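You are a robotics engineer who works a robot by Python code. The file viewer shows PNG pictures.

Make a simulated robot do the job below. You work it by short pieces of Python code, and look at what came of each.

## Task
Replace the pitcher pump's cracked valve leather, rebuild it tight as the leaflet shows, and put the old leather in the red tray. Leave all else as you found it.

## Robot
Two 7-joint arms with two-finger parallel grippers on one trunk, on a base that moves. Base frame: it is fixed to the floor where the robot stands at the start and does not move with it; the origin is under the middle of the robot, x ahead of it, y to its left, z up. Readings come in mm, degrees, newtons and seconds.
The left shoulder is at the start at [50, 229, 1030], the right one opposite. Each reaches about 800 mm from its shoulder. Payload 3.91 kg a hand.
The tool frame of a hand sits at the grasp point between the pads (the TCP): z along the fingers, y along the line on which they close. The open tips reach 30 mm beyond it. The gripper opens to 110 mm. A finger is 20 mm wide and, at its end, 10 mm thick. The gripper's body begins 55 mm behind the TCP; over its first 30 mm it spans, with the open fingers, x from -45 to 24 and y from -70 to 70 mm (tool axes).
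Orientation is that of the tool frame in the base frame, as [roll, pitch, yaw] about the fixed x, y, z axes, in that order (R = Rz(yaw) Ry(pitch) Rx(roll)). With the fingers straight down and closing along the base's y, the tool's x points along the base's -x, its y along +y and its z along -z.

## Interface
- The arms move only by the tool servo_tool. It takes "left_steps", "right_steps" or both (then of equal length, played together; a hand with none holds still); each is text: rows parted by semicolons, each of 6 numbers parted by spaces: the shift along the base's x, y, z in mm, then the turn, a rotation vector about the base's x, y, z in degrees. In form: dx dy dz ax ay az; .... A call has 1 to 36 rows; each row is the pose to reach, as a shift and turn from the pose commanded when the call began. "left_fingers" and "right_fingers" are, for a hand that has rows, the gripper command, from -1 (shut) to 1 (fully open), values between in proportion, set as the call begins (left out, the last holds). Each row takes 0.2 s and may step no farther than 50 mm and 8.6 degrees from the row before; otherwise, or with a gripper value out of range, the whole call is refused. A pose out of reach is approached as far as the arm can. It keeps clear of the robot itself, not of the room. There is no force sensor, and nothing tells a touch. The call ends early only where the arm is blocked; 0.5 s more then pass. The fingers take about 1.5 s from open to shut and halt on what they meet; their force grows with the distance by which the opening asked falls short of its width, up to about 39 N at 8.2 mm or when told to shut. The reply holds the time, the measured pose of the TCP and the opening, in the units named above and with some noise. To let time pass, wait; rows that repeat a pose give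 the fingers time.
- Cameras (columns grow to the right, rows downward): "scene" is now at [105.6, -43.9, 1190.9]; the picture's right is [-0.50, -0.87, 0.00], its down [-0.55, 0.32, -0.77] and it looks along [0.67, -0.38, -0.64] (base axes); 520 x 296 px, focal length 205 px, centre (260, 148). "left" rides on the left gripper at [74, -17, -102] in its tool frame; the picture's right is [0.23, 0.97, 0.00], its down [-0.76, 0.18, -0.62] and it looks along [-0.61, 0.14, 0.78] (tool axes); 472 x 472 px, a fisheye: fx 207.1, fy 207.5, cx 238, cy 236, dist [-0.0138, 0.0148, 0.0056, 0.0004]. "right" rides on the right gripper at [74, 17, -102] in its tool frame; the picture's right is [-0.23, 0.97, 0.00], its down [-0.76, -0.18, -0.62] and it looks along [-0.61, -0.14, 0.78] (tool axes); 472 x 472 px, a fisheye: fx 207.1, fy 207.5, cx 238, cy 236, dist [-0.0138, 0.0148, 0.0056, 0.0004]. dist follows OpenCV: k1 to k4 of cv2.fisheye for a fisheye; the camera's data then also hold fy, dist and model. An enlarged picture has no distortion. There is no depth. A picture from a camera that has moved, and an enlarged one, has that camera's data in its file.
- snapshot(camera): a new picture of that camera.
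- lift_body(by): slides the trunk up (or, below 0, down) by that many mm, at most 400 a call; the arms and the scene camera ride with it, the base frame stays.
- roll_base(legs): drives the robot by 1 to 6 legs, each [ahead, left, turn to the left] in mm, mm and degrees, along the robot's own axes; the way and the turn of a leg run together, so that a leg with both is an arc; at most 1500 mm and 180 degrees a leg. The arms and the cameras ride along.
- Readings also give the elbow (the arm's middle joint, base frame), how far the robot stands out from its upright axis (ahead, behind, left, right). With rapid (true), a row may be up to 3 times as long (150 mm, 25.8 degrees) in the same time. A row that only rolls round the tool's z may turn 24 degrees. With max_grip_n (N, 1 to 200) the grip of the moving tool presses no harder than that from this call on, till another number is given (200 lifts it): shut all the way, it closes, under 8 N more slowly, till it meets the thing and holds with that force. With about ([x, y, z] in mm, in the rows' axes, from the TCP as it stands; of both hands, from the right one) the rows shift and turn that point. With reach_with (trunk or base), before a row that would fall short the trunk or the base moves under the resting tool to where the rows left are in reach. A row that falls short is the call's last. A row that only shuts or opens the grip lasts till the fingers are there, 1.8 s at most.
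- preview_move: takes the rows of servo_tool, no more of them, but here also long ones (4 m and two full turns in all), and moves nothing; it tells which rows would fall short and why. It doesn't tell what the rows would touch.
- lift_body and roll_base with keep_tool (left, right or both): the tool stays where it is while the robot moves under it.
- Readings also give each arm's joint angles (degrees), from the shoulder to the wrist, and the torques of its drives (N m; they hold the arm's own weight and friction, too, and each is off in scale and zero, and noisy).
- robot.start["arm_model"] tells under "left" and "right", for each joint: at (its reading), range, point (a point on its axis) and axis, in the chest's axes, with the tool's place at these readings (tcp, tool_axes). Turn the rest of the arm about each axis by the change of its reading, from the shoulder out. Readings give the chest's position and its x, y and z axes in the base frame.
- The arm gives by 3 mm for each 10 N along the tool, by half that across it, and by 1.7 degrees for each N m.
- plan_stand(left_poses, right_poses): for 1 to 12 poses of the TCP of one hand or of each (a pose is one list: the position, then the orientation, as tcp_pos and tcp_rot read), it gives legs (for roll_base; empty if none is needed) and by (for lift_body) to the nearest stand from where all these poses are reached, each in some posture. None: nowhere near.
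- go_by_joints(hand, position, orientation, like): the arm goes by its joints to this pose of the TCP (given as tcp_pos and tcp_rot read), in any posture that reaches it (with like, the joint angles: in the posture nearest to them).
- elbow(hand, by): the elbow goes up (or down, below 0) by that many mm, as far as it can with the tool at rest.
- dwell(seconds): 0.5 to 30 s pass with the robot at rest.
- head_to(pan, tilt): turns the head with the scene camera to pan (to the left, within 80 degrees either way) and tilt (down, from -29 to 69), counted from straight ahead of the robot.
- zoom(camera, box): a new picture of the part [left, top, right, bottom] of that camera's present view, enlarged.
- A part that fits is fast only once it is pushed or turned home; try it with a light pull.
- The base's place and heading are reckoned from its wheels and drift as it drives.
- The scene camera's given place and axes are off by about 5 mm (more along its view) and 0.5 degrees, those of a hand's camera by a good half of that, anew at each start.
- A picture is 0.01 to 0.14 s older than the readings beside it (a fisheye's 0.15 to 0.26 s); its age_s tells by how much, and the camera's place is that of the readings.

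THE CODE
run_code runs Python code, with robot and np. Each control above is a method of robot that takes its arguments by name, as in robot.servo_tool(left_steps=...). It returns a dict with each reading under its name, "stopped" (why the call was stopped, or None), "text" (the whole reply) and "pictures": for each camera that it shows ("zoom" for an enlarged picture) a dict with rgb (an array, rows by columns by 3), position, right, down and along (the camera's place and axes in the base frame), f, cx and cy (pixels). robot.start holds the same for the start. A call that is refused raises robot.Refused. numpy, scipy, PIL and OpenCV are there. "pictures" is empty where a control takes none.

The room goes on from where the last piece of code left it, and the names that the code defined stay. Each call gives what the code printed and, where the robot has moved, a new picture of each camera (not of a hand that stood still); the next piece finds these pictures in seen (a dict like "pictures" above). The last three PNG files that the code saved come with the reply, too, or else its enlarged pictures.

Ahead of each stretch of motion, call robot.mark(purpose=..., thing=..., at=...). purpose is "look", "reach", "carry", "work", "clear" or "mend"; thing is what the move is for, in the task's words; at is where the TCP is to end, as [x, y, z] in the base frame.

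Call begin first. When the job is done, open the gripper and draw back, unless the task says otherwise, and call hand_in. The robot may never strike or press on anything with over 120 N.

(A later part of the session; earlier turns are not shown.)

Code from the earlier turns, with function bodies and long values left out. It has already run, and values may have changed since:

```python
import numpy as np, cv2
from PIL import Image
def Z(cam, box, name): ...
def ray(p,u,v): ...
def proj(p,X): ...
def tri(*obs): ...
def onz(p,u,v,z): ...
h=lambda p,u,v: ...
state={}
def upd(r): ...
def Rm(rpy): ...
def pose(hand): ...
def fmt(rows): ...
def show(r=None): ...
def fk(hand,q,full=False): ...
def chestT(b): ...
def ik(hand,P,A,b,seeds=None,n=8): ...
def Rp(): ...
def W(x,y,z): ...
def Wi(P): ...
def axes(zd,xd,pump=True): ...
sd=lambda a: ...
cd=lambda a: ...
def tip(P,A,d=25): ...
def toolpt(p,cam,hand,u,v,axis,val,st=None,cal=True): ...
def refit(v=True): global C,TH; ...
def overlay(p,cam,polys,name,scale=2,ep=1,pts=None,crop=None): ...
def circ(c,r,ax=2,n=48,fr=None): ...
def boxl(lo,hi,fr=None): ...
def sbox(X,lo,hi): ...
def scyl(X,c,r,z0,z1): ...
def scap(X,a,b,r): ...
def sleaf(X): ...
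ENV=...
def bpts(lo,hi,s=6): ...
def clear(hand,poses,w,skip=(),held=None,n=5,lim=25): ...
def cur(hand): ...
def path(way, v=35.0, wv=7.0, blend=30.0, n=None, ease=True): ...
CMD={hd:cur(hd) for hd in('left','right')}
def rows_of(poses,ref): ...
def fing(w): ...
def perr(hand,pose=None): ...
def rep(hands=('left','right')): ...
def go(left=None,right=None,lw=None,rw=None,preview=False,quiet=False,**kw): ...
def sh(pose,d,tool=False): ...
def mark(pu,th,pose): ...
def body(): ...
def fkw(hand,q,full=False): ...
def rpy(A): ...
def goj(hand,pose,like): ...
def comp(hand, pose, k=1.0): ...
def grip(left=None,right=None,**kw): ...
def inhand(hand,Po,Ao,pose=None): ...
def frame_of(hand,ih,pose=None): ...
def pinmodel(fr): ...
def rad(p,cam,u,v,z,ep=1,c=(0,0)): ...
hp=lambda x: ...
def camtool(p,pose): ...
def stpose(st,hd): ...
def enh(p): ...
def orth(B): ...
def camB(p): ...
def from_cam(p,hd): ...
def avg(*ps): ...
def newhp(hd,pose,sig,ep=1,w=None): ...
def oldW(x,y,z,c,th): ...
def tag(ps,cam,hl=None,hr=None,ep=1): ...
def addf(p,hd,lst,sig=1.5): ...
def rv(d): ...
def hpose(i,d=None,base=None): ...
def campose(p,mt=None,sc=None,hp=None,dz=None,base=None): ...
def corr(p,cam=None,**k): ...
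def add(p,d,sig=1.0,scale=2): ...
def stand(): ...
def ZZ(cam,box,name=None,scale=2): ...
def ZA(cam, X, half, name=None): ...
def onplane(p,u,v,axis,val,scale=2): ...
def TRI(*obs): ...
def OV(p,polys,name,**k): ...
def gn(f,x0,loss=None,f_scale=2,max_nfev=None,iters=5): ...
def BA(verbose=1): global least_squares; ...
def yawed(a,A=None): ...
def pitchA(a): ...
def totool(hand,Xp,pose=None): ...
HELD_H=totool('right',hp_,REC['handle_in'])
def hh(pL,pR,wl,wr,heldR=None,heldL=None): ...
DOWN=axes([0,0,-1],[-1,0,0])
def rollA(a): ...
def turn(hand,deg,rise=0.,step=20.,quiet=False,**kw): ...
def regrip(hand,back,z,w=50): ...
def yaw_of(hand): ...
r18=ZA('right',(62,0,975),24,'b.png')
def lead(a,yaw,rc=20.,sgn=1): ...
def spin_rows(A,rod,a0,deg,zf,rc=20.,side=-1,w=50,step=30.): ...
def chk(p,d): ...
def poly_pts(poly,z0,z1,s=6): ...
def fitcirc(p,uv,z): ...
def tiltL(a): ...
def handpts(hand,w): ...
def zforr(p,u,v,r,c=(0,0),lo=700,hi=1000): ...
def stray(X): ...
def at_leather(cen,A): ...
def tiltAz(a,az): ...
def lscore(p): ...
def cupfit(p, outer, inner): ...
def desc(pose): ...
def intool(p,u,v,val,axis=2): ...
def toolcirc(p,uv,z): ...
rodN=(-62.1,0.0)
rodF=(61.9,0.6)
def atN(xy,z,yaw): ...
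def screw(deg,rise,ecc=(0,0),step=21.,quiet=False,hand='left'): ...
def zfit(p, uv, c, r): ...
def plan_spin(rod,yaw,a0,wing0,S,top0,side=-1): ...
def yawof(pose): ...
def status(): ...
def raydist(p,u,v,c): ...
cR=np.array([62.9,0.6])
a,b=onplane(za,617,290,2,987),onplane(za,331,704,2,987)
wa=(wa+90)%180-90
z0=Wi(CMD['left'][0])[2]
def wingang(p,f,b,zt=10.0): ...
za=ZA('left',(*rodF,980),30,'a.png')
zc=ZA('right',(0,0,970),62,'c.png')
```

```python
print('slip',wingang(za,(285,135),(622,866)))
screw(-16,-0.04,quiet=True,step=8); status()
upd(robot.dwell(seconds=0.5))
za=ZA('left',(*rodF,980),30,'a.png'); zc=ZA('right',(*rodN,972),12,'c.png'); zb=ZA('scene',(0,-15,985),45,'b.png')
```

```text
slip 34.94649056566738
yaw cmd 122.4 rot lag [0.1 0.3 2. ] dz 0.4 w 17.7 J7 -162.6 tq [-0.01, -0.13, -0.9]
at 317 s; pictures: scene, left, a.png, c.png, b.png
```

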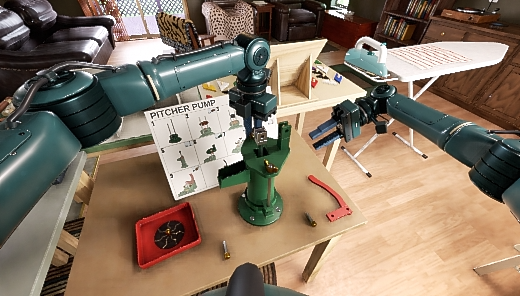

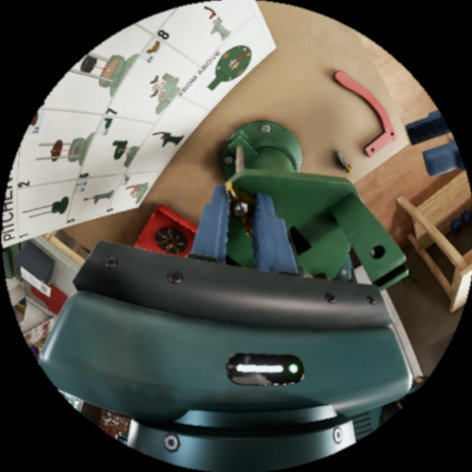

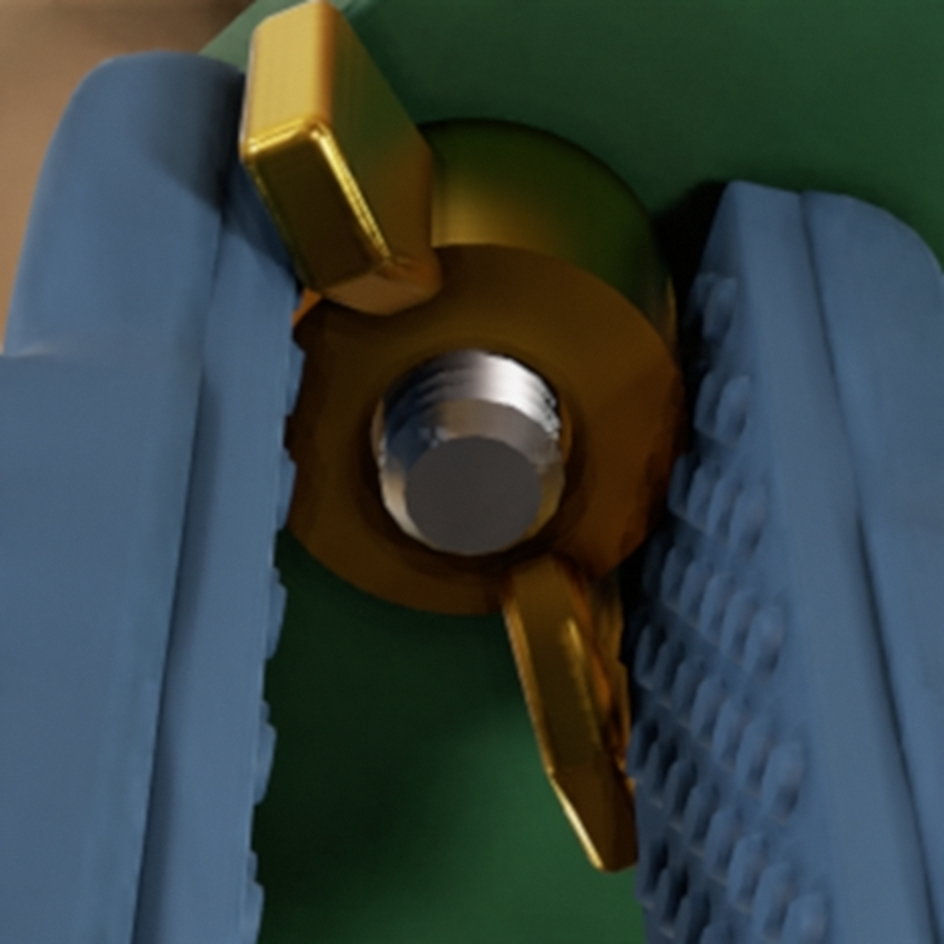

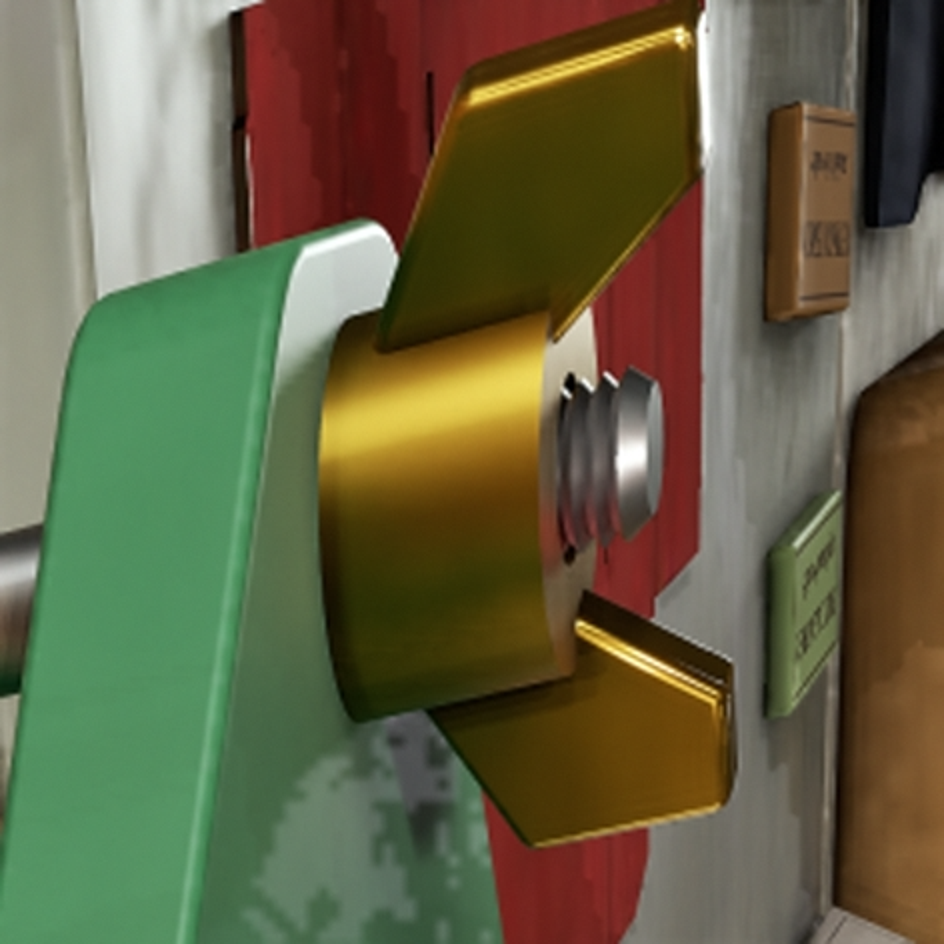

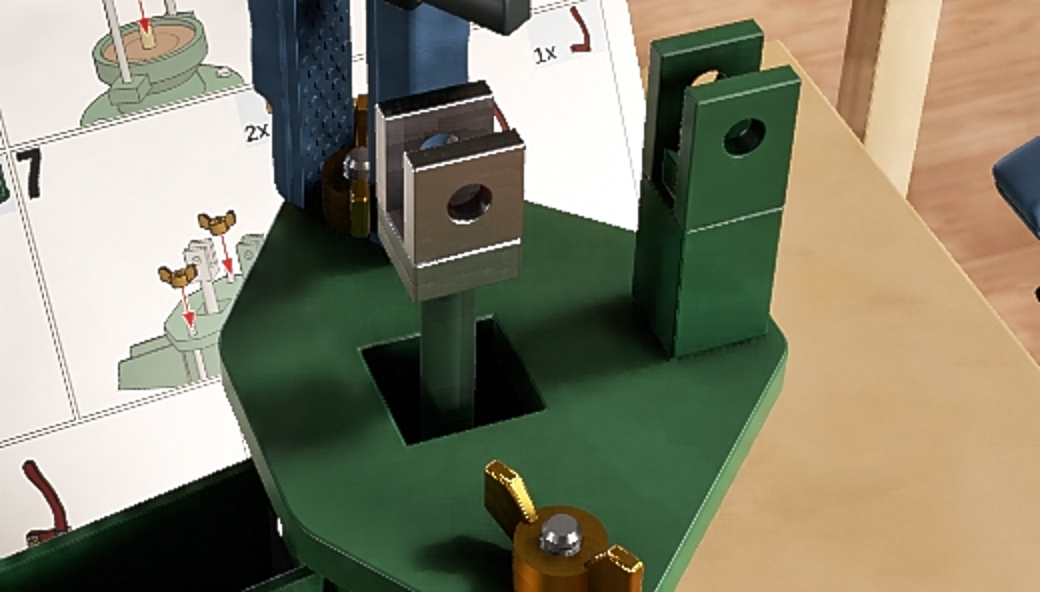

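```python
a,b=onplane(zb,497,467,2,986.6),onplane(zb,627,560,2,986.6); print('near wings',a,b,np.degrees(np.arctan2(*(a-b)[[1,0]])))
ENV['nutF']=lambda X:scyl(X,rodF,20.5,966,987)
def rollpath(way,yaw0,yaw1,n,t0=0.15,t1=0.9,blend=18):
    ps=path([(P,DOWN) for P in way],blend=blend,n=n)
    t=np.clip((np.arange(1,n+1)/n-t0)/(t1-t0),0,1); t=np.interp(t,[0,.12,.88,1],[0,.07,.93,1])
    return [(p[0],yawed(yaw0+(yaw1-yaw0)*k)) for p,k in zip(ps,t)],yaw0+(yaw1-yaw0)*t
def go_roll(ps,yaws,yaw0,w=None):
    P0=CMD['left'][0]; rows=[list(p[0]-P0)+[0,0,y-yaw0] for p,y in zip(ps,yaws)]
    kw={} if w is None else {'left_fingers':fing(w)}
    r=upd(robot.servo_tool(left_steps=fmt(rows),**kw)); CMD['left']=ps[-1]
    if r['stopped']: print(r['text'])
    rep(['left'])
P0=CMD['left']; y0=yawof(P0)-360; print(y0)
way=[P0[0],W(62,0,1030),W(52,62,1032),W(0,82,1032),W(-52,62,1032),W(-62,-0.2,1030),W(-62,-0.2,997.8)]
ps,yaws=rollpath(way,y0+3,4,16)
pd,_=rollpath(way,y0+3,4,80)
print(np.round(np.diff(yaws)).tolist()); print(clear('left',pd,44,lim=25,n=8),hh(pd,[CMD['right']],44,40))
```

```text
near wings [-47.    8.  986.6] [-78.6  -6.7 986.6] 24.974234488846502
-237.6247052905282
[0.0, 7.0, 13.0, 23.0, 23.0, 23.0, 23.0, 23.0, 23.0, 23.0, 23.0, 22.0, 12.0, 5.0, 0.0]
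[('finger/nutN', 1.3, 75), ('finger/nutF', 1.4, 4), ('finger/cap', 1.8, 79), ('finger/clevis', 11.2, 11), ('finger/barrel', 14.7, 0), ('body/clevis', 15.4, 0), ('body/post', 15.5, 0), ('finger/rods', 17.8, 75)] (np.float64(101.4), 79)
at 317 s; pictures: none, as the robot has not moved
```

```python
mark('clear','second wing nut',(W(62,0,1030),None))
go(left=[(P0[0],rv([0,0,3])@P0[1])],lw=46,quiet=True)
mark('reach','wing nut',(W(-62,-0.2,997.8),None))
try:
    go_roll(ps,yaws,y0+3)
except robot.Refused as e:
    print('refused',e)
else:
    mark('work','wing nut',CMD['left'])
    go(left=[CMD['left']],lw=0,quiet=True); status()
    screw(-40,-0.1,quiet=True,step=12); status()
    za=ZA('left',(*rodN,980),30,'a.png')
```

```text
refused row 4 steps farther than a row can; nothing moved
at 318 s; pictures: scene, left
```

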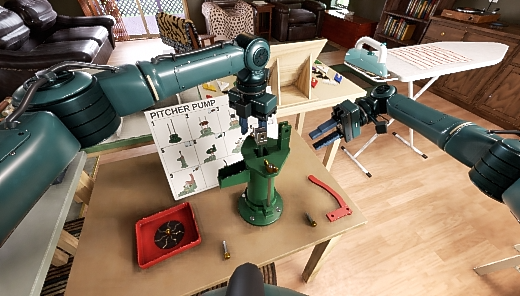

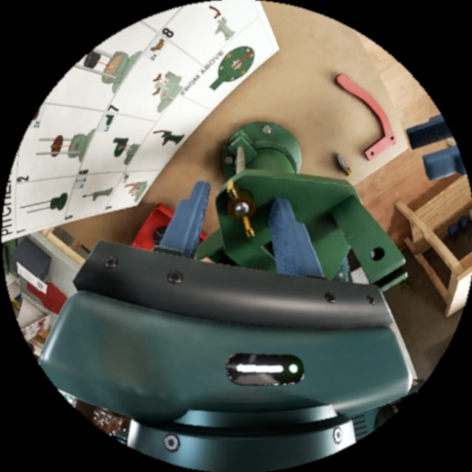

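```python
n=30
ps=path([(P,DOWN) for P in way],blend=18,n=n)
sp=np.ones(n); sp[0]=.4; sp[-1]=.3; sp[-2]=.8; yaws=(y0+3)+(4-(y0+3))*np.cumsum(sp)/sp.sum(); print(np.diff(yaws).max())
ps=[(p[0],yawed(y)) for p,y in zip(ps,yaws)]
print(clear('left',ps,46,lim=25,n=8))
go_roll(ps,yaws,y0+3)
mark('work','wing nut',CMD['left'])
go(left=[CMD['left']],lw=0,quiet=True); status()
screw(-45,-0.1,quiet=True,step=12); status()
za=ZA('left',(*rodN,980),30,'a.png')
```

```text
8.372796676860673
[('finger/cap', 1.8, 29), ('finger/nutN', 2.2, 26), ('finger/nutF', 2.3, 1), ('finger/clevis', 14.7, 0), ('body/clevis', 15.5, 29), ('finger/barrel', 17.1, 0), ('body/post', 17.8, 0), ('finger/rods', 18.8, 29)]
left tcp(pump) [-61.58  -0.46 997.3 ] w 45.9 meas-cmd [ 0.42 -0.26 -0.5 ] [0.09 0.21 0.11] q [95, 8, -92, 88, 95, -88, 102]
t 324.2 stopped None chest z 1168.9
yaw cmd 4.0 rot lag [-0.   0.3  0.2] dz -0.4 w 16.6 J7 102.2 tq [0.33, -0.34, -0.05]
yaw cmd -41.0 rot lag [0.2 0.2 1.6] dz -0.4 w 17.7 J7 58.7 tq [-0.12, -0.08, -0.95]
at 327 s; pictures: scene, left, a.png
```

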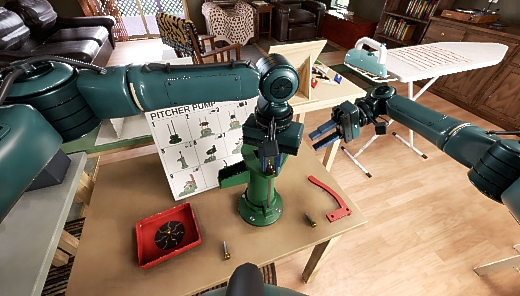

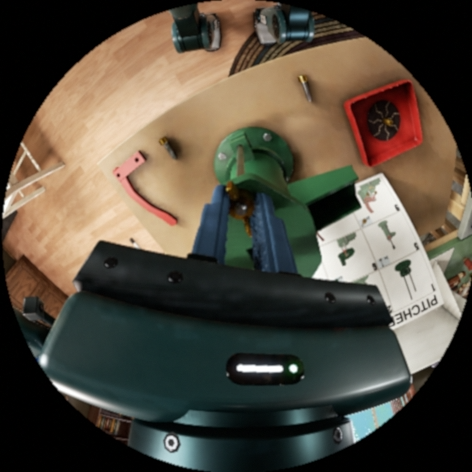

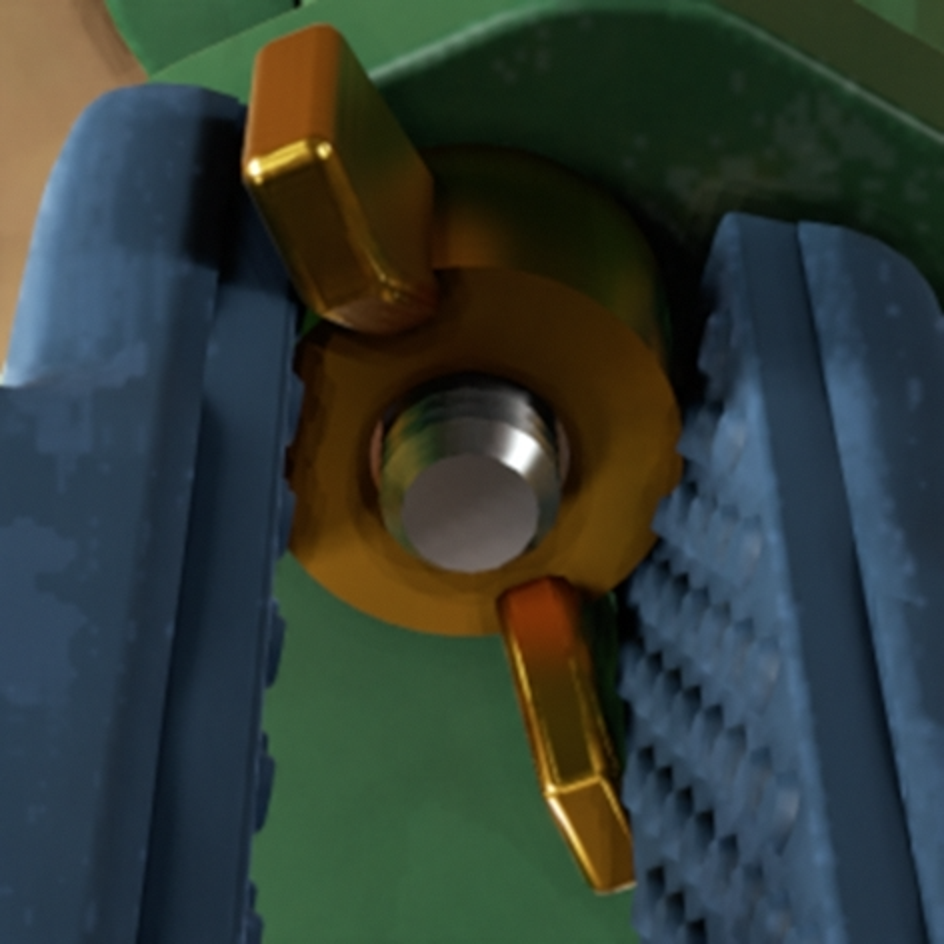

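```python
for i in range(2):
    screw(-13,-0.04,quiet=True,step=8); status()
    if abs(state['left_joint torques'][6])>1.1 or state['left_width']>19.5: break
upd(robot.dwell(seconds=0.5))
za=ZA('left',(*rodN,980),30,'a.png'); zc=ZA('right',(0,0,970),62,'c.png'); zb=ZA('scene',(-90,-190,725),48,'b.png')
```

```text
yaw cmd -54.0 rot lag [0.1 0.1 2. ] dz -0.4 w 17.7 J7 46.1 tq [-0.34, 0.01, -0.82]
yaw cmd -67.0 rot lag [0.1 0.2 2. ] dz -0.4 w 17.8 J7 33.3 tq [0.08, -0.11, -0.91]
at 329 s; pictures: scene, left, a.png, c.png, b.png
```

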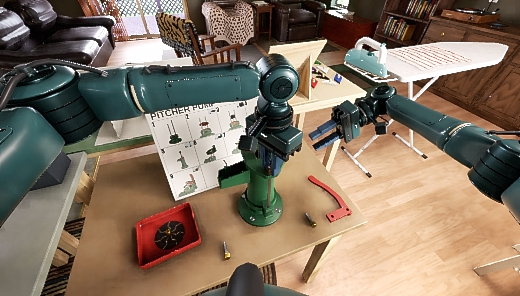

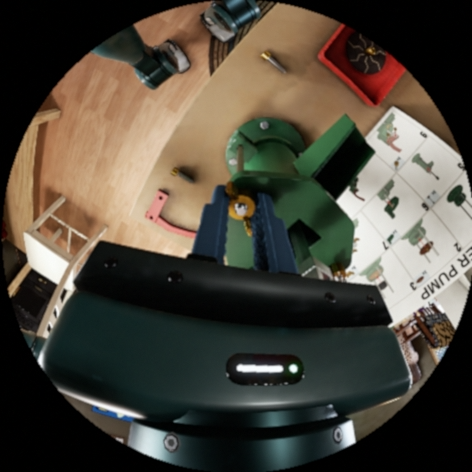

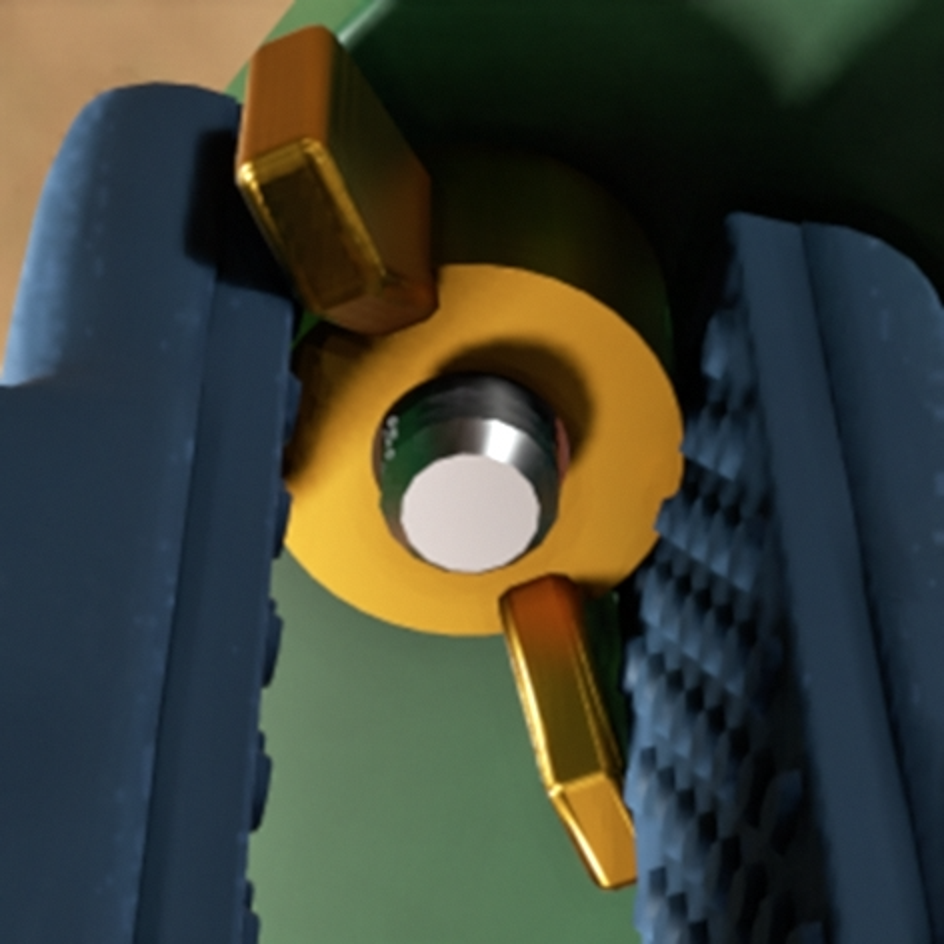

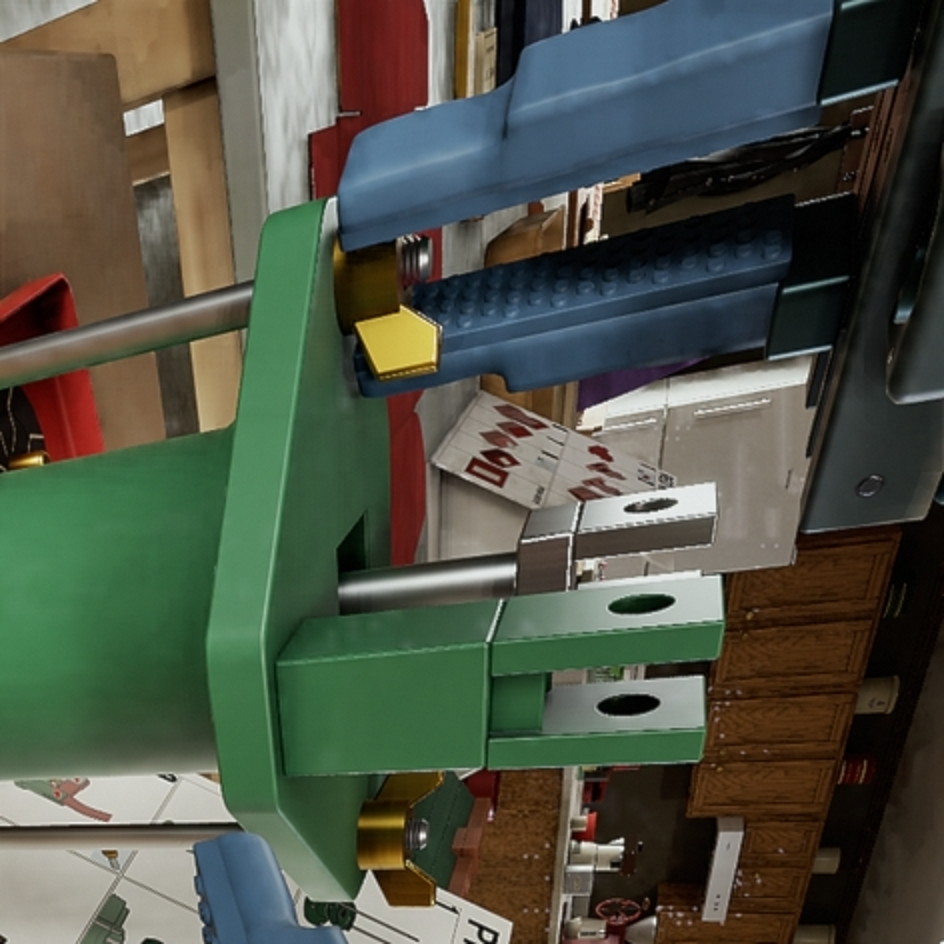

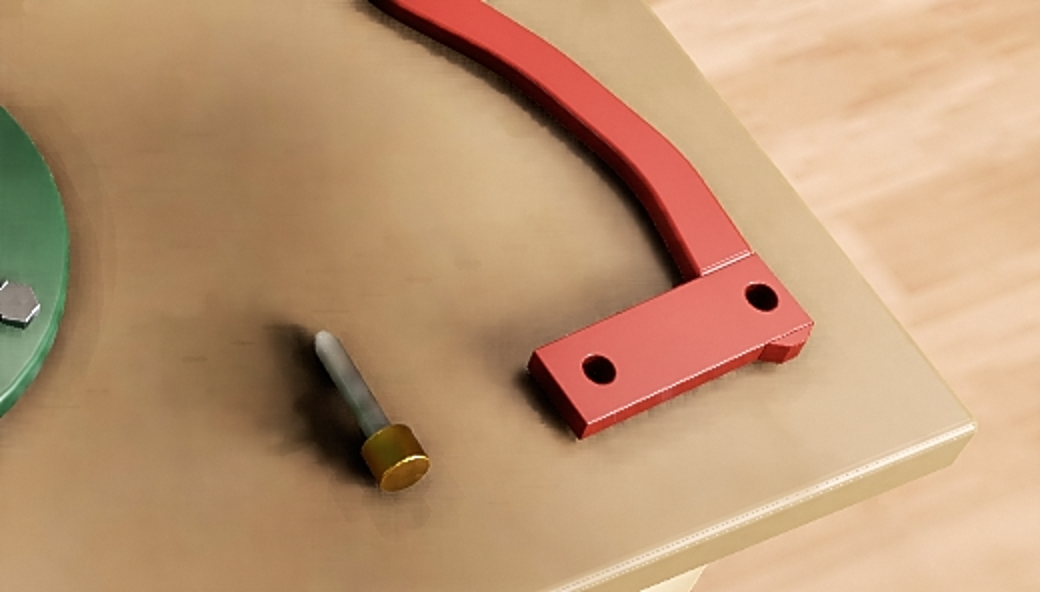

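```python
import os,time
print(sorted([(round(os.path.getmtime(f))%100000,f) for f in os.listdir('.') if f.endswith('.png')]))
pics={}
def scan(name,o,d=0):
    if isinstance(o,dict) and 'rgb' in o: pics.setdefault(id(o),(name,o)); return
    if d>3: return
    if isinstance(o,dict):
        for k,v in list(o.items())[:400]: scan(name+'[%r]'%(k,),v,d+1)
    elif isinstance(o,(list,tuple)):
        for i,v in enumerate(o[:400]): scan(name+'[%d]'%i,v,d+1)
for k,v in list(globals().items()):
    if k in('pics','__builtins__'): continue
    scan(k,v)
print(len(pics)); print([(n,o.get('cam'),round(o['f'])) for n,o in pics.values()])
```

```text
[(41734, 'scene.png'), (41735, 'left.png'), (41737, 'right.png'), (43511, 'a.png'), (43515, 'c.png'), (43518, 'b.png')]
152
[("seen['scene']", None, 205), ("seen['right']", None, 207), ("seen['left']", None, 207), ('z1', 'scene', 1333), ('z2', 'left', 718), ('z3', 'right', 504), ("S0['scene']", 'scene', 205), ("S0['right']", None, 207), ("S0['left']", None, 207), ('z', 'scene', 1333), ('sA', 'scene', 1239), ('sB', 'scene', 1239), ('sC', 'scene', 1239), ('rA', 'right', 880), ('rB', 'right', 510), ('lA', 'left', 234), ('p', 'scene', 1239), ('sD', 'scene', 1239), ('lB', None, 1032), ('lC', None, 1479), ('lD', None, 926), ('sE', 'scene', 410), ('s1', 'scene', 1239), ('s2', 'scene', 706), ('s3', 'scene', 1239), ('r1', 'right', 232), ('r2', 'right', 643), ('l1', 'left', 652), ('OBS[86][0]', 'left', 651), ('OBS[101][0]', 'right', 695), ('OBS[115][0]', 'scene', 1239), ('OBS[129][0]', 'left', 832), ('OBS[130][0]', 'right', 814), ('OBS[134][0]', 'left', 816), ('OBS[135][0]', 'left', 791), ('OBS[138][0]', 'left', 480), ('OBS[140][0]', 'scene', 1239), ('OBS[141][0]', 'right', 493), ('OBS[143][0]', 'left', 991), ('sn', None, 205), ('s4', 'scene',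 333), ('rf1', 'right', 1380), ('rf2', 'right', 1210), ('lf1', 'left', 1222), ('lf2', 'left', 1330), ('sf', 'scene', 1111), ('l3', None, 1140), ('r4', None, 1142), ('s6', None, 1239), ("REC['cap_imgs'][0]", 'left', 417), ("REC['cap_imgs'][1]", 'left', 417), ("REC['cap_imgs'][2]", 'right', 416), ("REC['cap_imgs'][3]", 'right', 405), ("REC['cap_imgs'][4]", 'scene', 1239), ('s7', 'scene', 1239), ('l4', None, 761), ('l5', 'left', 466), ('r6', 'right', 761), ('l7', 'left', 761), ('r8', 'right', 761), ('l8', 'left', 761), ('r9', 'right', 761), ('s8', 'scene', 1214), ('s9', 'scene', 964), ('s10', 'scene', 711), ('l9', 'left', 184), ('l10', 'left', 1021), ('r11', 'right', 488), ('s11', 'scene', 964), ('r12', 'right', 284), ('s12', 'scene', 964), ('r13', 'right', 374), ('l14', 'left', 1018), ('r14', 'right', 902), ('l15', 'left', 1018), ('r15', 'right', 902), ('r16', 'right', 881), ('r17', 'right', 881), ('l16', 'left', 1018), ('l17', 'left', 1018), ('r18', 'right', 1662), ('l19', 'left', 1021), ('l20', 'left', 1018), ('r19', 'right', 1662), ('l21', 'left', 810), ('r20', 'right', 1662), ('l22', 'left', 1018), ('r21', 'right', 1662), ('l16b', 'left', 1018), ('l17b', 'left', 1018), ('s14', 'scene', 1239), ('l23', 'left', 644), ('r22', 'right', 838), ('l26', 'left', 444), ('r25', 'right', 639), ('s17', 'scene', 1239), ('l27', 'left', 444), ('s18', 'scene', 711), ('r26', 'right', 674), ('l28', 'left', 974), ('l29', 'left', 974), ('r27', 'right', 674), ('s19', 'scene', 1239), ('r28', 'right', 765), ('l30', 'left', 1761), ('s20', 'scene', 2424), ('s21', 'scene', 1778), ('l31', 'left', 1761), ('s22', 'scene', 1778), ('r29', 'right', 863), ('r30', 'right', 863), ('s23', 'scene', 667), ('r31', 'right', 604), ('r32', 'right', 413), ('r33', 'right', 413), ('l32', 'left', 981), ('r34', 'right',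 413), ('l33', 'left', 1235), ('s24', 'scene', 1333), ('s25', 'scene', 1185), ('s26', 'scene', 2424), ('r35', 'right', 1761), ('l34', 'left', 598), ('s27', 'scene', 1185), ('r36', 'right', 464), ('l35', 'left', 457), ('s28', 'scene', 1185), ('l36', 'left', 425), ('s29', 'scene', 1185), ('l37', 'left', 425), ('s30', 'scene', 889), ('s31', 'scene', 889), ('l38', 'left', 606), ('s32', 'scene', 1185), ('l39', 'left', 565), ('s33', 'scene', 1185), ('l40', 'left', 323), ('s34', 'scene', 1065), ('r37', 'right', 543), ('l41', 'left', 636), ('s35', 'scene', 1778), ('r38', 'right', 1563), ('l42', 'left', 565), ('l43', 'left', 565), ('s36', 'scene', 1185), ('l44', 'left', 606), ('s37', 'scene', 1185), ('z4', 'right', 939), ('z5', 'scene', 1778), ('za', 'left', 1576), ('zb', 'scene', 1104), ('zc', 'right', 504)]
at 329 s; pictures: none, as the robot has not moved
```

```python
from PIL import ImageDraw
names=['r13','l14','r14','l15','r15','r16','r17','l16','l17','r18','l19','l20','r19','r20','l22','r21']
M=Image.new('RGB',(4*330,4*330))
for i,n in enumerate(names):
    p=globals()[n]; im=Image.fromarray(p['rgb']).resize((330,330)); dr=ImageDraw.Draw(im)
    hl=hpose(p['hp']['left']); dr.text((4,4),n+' z%.1f yaw%.0f'%(Wi(hl[0])[2],yawof(hl)),fill=(255,255,0)); M.paste(im,((i%4)*330,(i//4)*330))
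M.save('a.png')
```

```text
at 329 s; pictures: a.png
```

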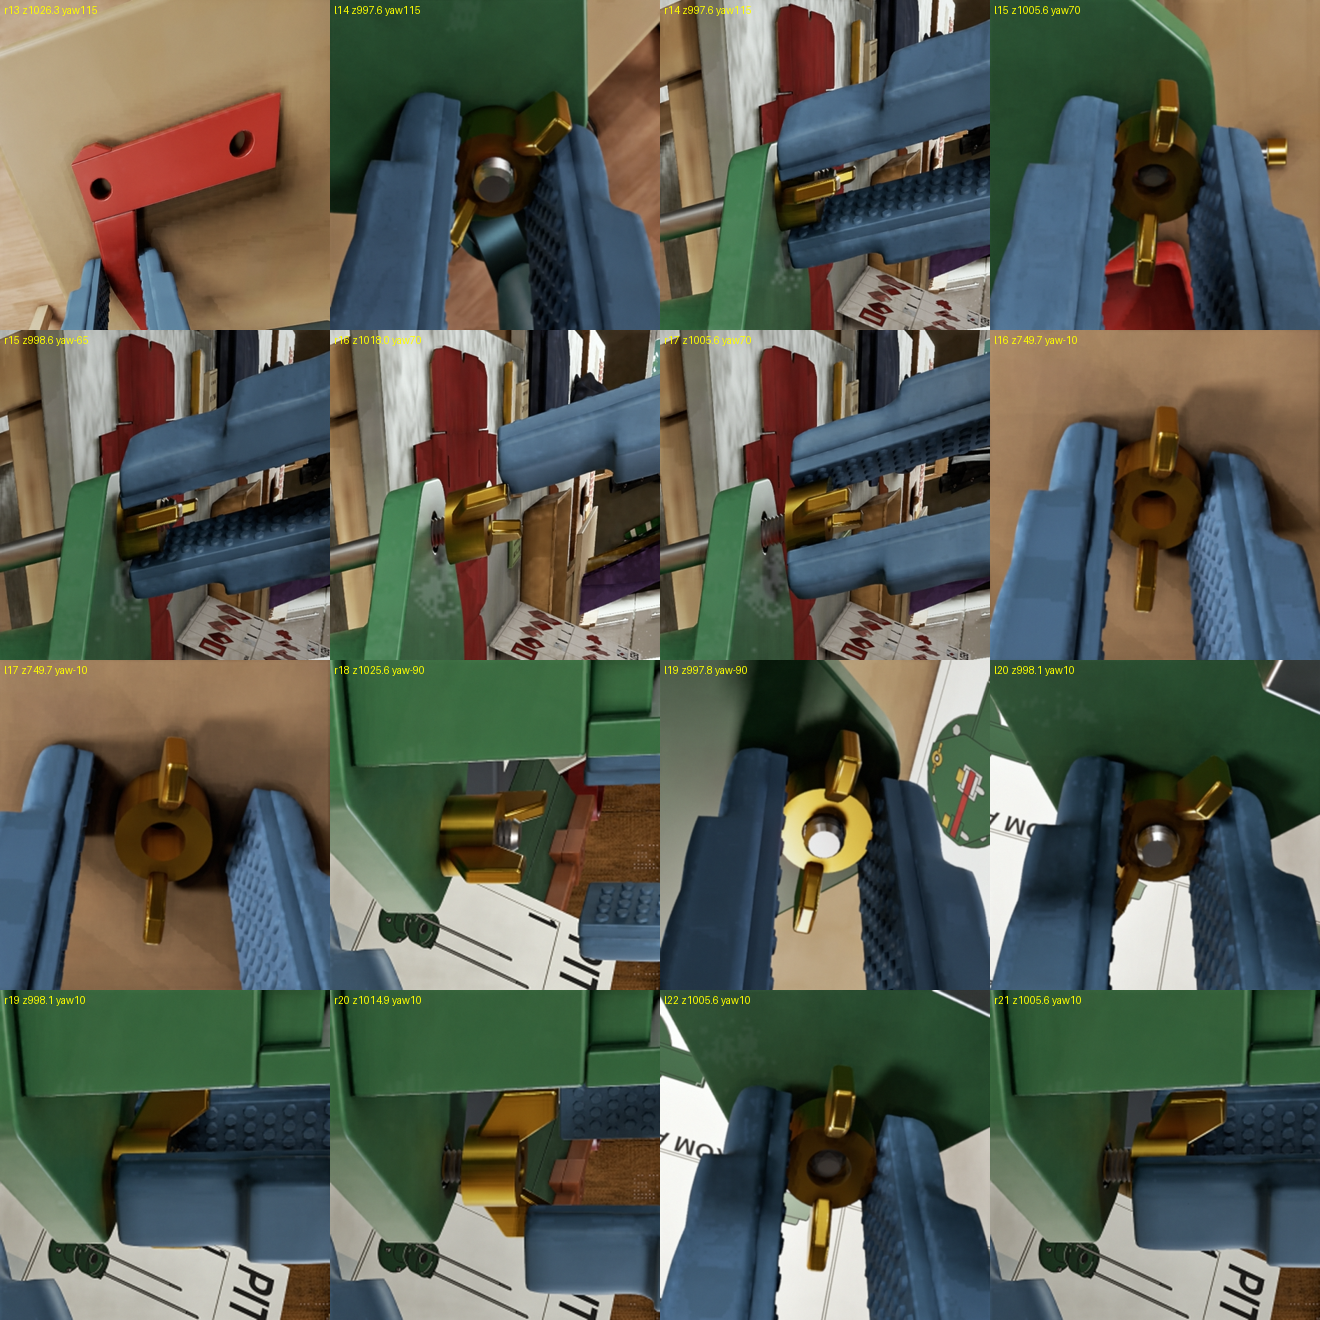

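```python
zc=ZA('right',(*rodF,976),9,'c.png')
print(r18['f'],r18['cx'],r18['cy'],zc['f'],zc['cx'],zc['cy'])
def rewarp(p,q,size=(944,944),s=2):
    # picture p redrawn with the intrinsics of q (same camera), s times enlarged
    k=q['f']/p['f']*s
    Mx=np.array([[k,0,(q['cx']+.5)*s-.5-k*p['cx']],[0,k,(q['cy']+.5)*s-.5-k*p['cy']]])
    return cv2.warpAffine(p['rgb'],Mx,size,flags=cv2.INTER_CUBIC)
A_=rewarp(r18,zc,size=(1416,1416),s=3); B_=rewarp(zc,zc,size=(1416,1416),s=3)
Image.fromarray(np.vstack([A_[400:1050,300:1200],B_[400:1050,300:1200]])).save('a.png')
print(desc(hpose(r18['hp']['right'])),desc(hpose(zc['hp']['right'])))
```

```text
1661.5 -360.5 676.6 1760.8 -390.2 688.9
P [   0.  -177.2  967.7]  x [-1. -0.  0.] y [-0.   0.4  0.9] z [-0.   0.9 -0.4] P [   0.  -177.2  967.7]  x [-1. -0.  0.] y [0.  0.4 0.9] z [ 0.   0.9 -0.4]
at 329 s; pictures: c.png, a.png
```

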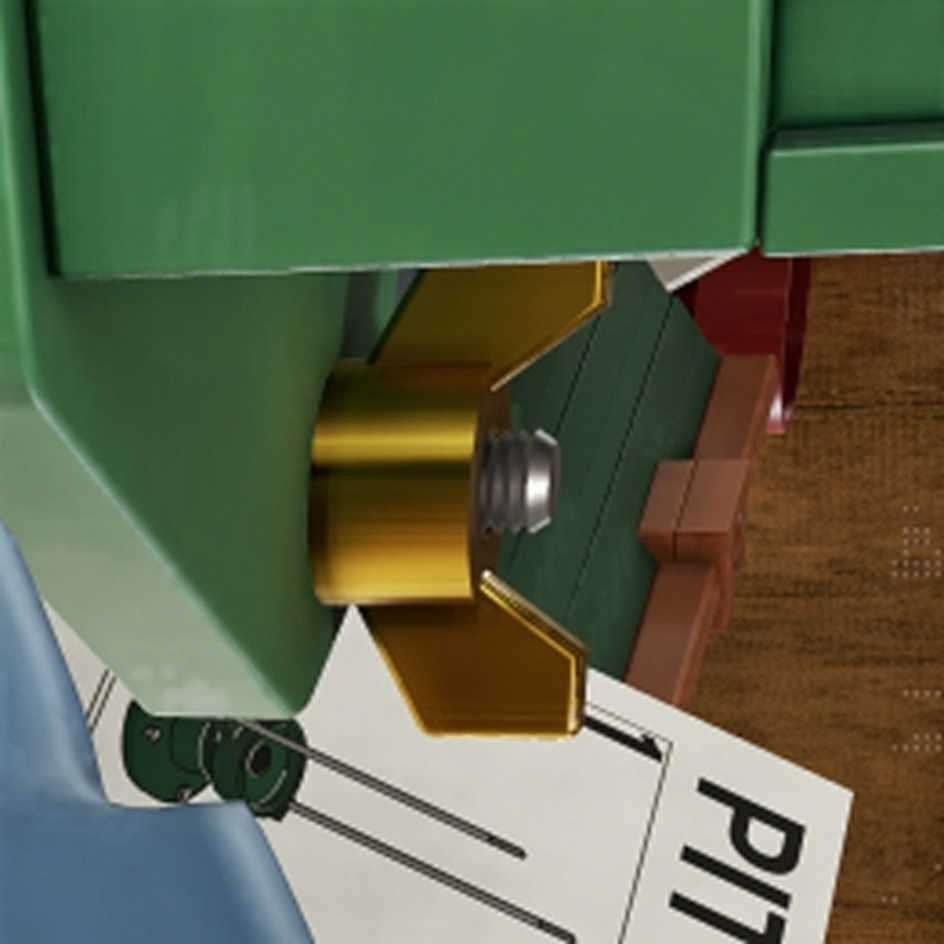

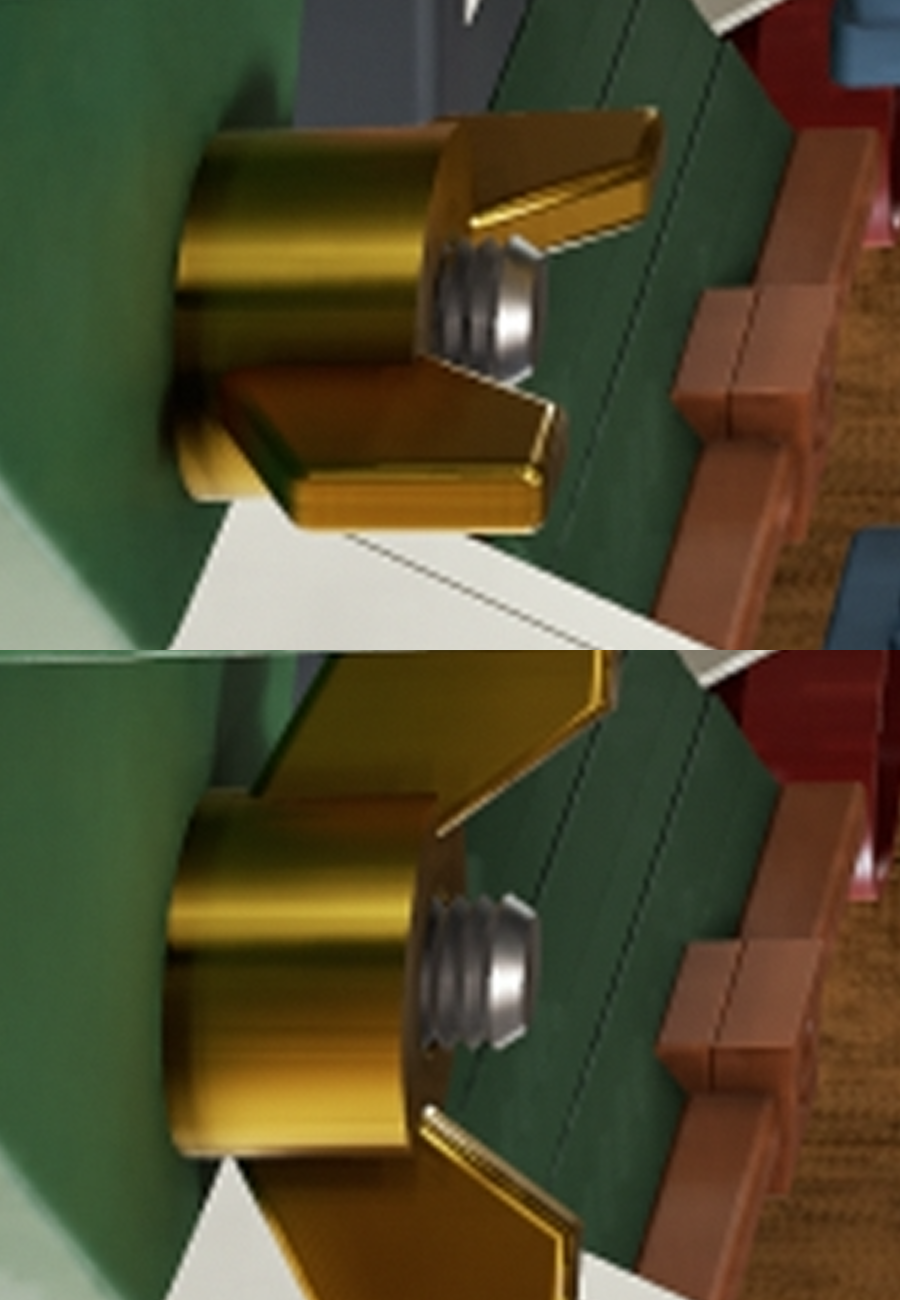

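```python
za=ZA('scene',(-112,140,726),14,'a.png'); zb=ZA('left',(-112,140,726),16,'b.png')
print(HELD_H.shape,HELD_H.min(0),HELD_H.max(0))
```

```text
(1864, 3) [-122.   -11.1   21.2] [68.  76.9 31.2]
at 329 s; pictures: a.png, b.png
```

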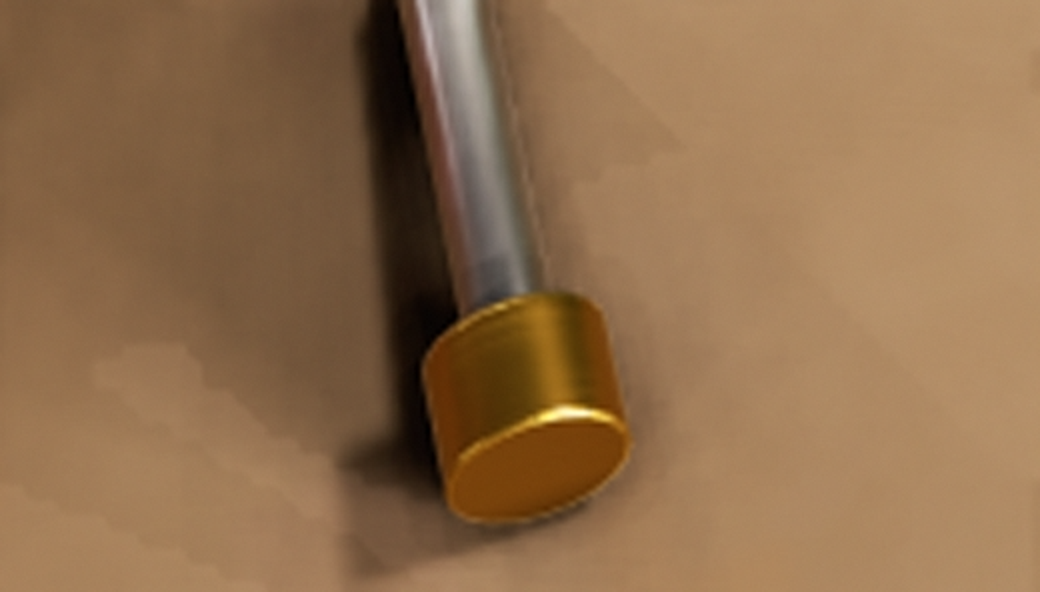

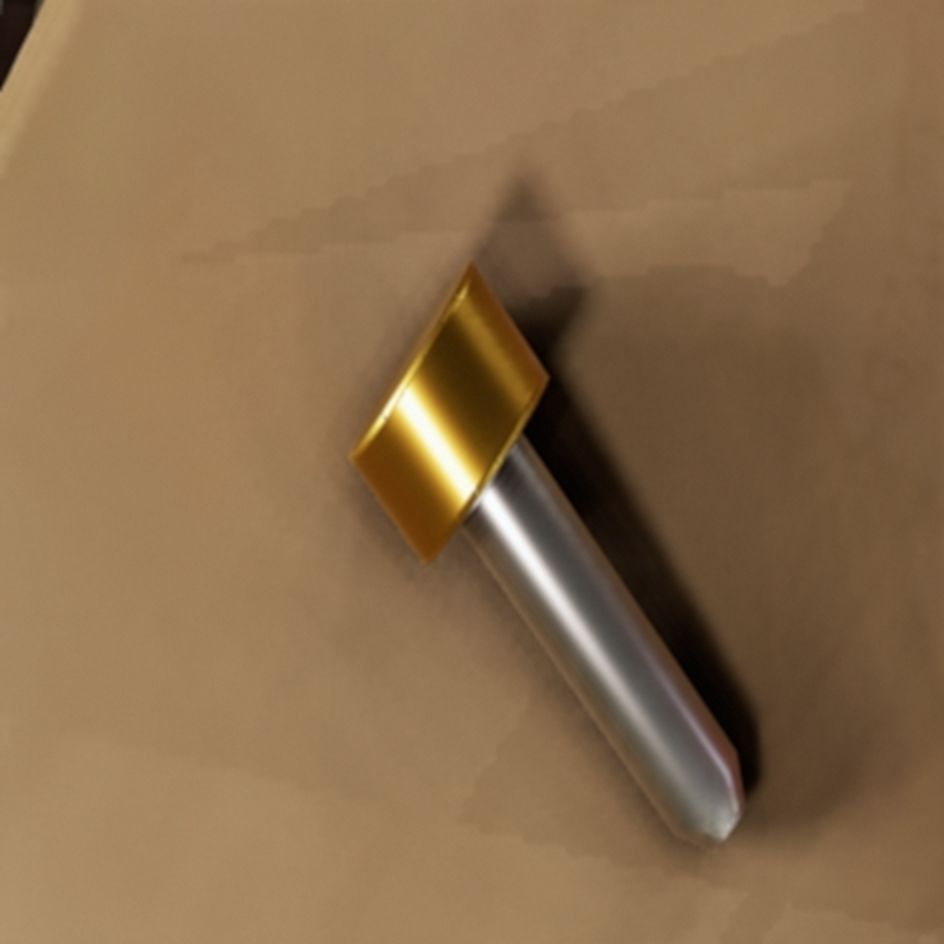

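```python
print('A head face',TRI((za,538,466),(zb,411,360)), onplane(za,538,466,2,727.7))
print('A tip (left)',onplane(zb,722,835,2,722.2),'shaft',onplane(zb,705,782,2,722.7),onplane(zb,492,478,2,726.5))
print('A shaft (scene)',onplane(za,442,5,2,722.9))
za=ZA('scene',(-108,140,726),20,'a.png'); zb=ZA('scene',(-108,-130,726),14,'b.png'); zc=ZA('right',(-108,-130,726),20,'c.png')
```

```text
A head face (array([-123.2,  144.6,  720.4]), [1.8, 1.8]) [-126.8  142.8  727.7]
A tip (left) [-73.6 141.  722.2] shaft [-77.9 142.6 722.7] [-110.5  143.9  726.5]
A shaft (scene) [-84.3 142.  722.9]
at 329 s; pictures: a.png, b.png, c.png
```

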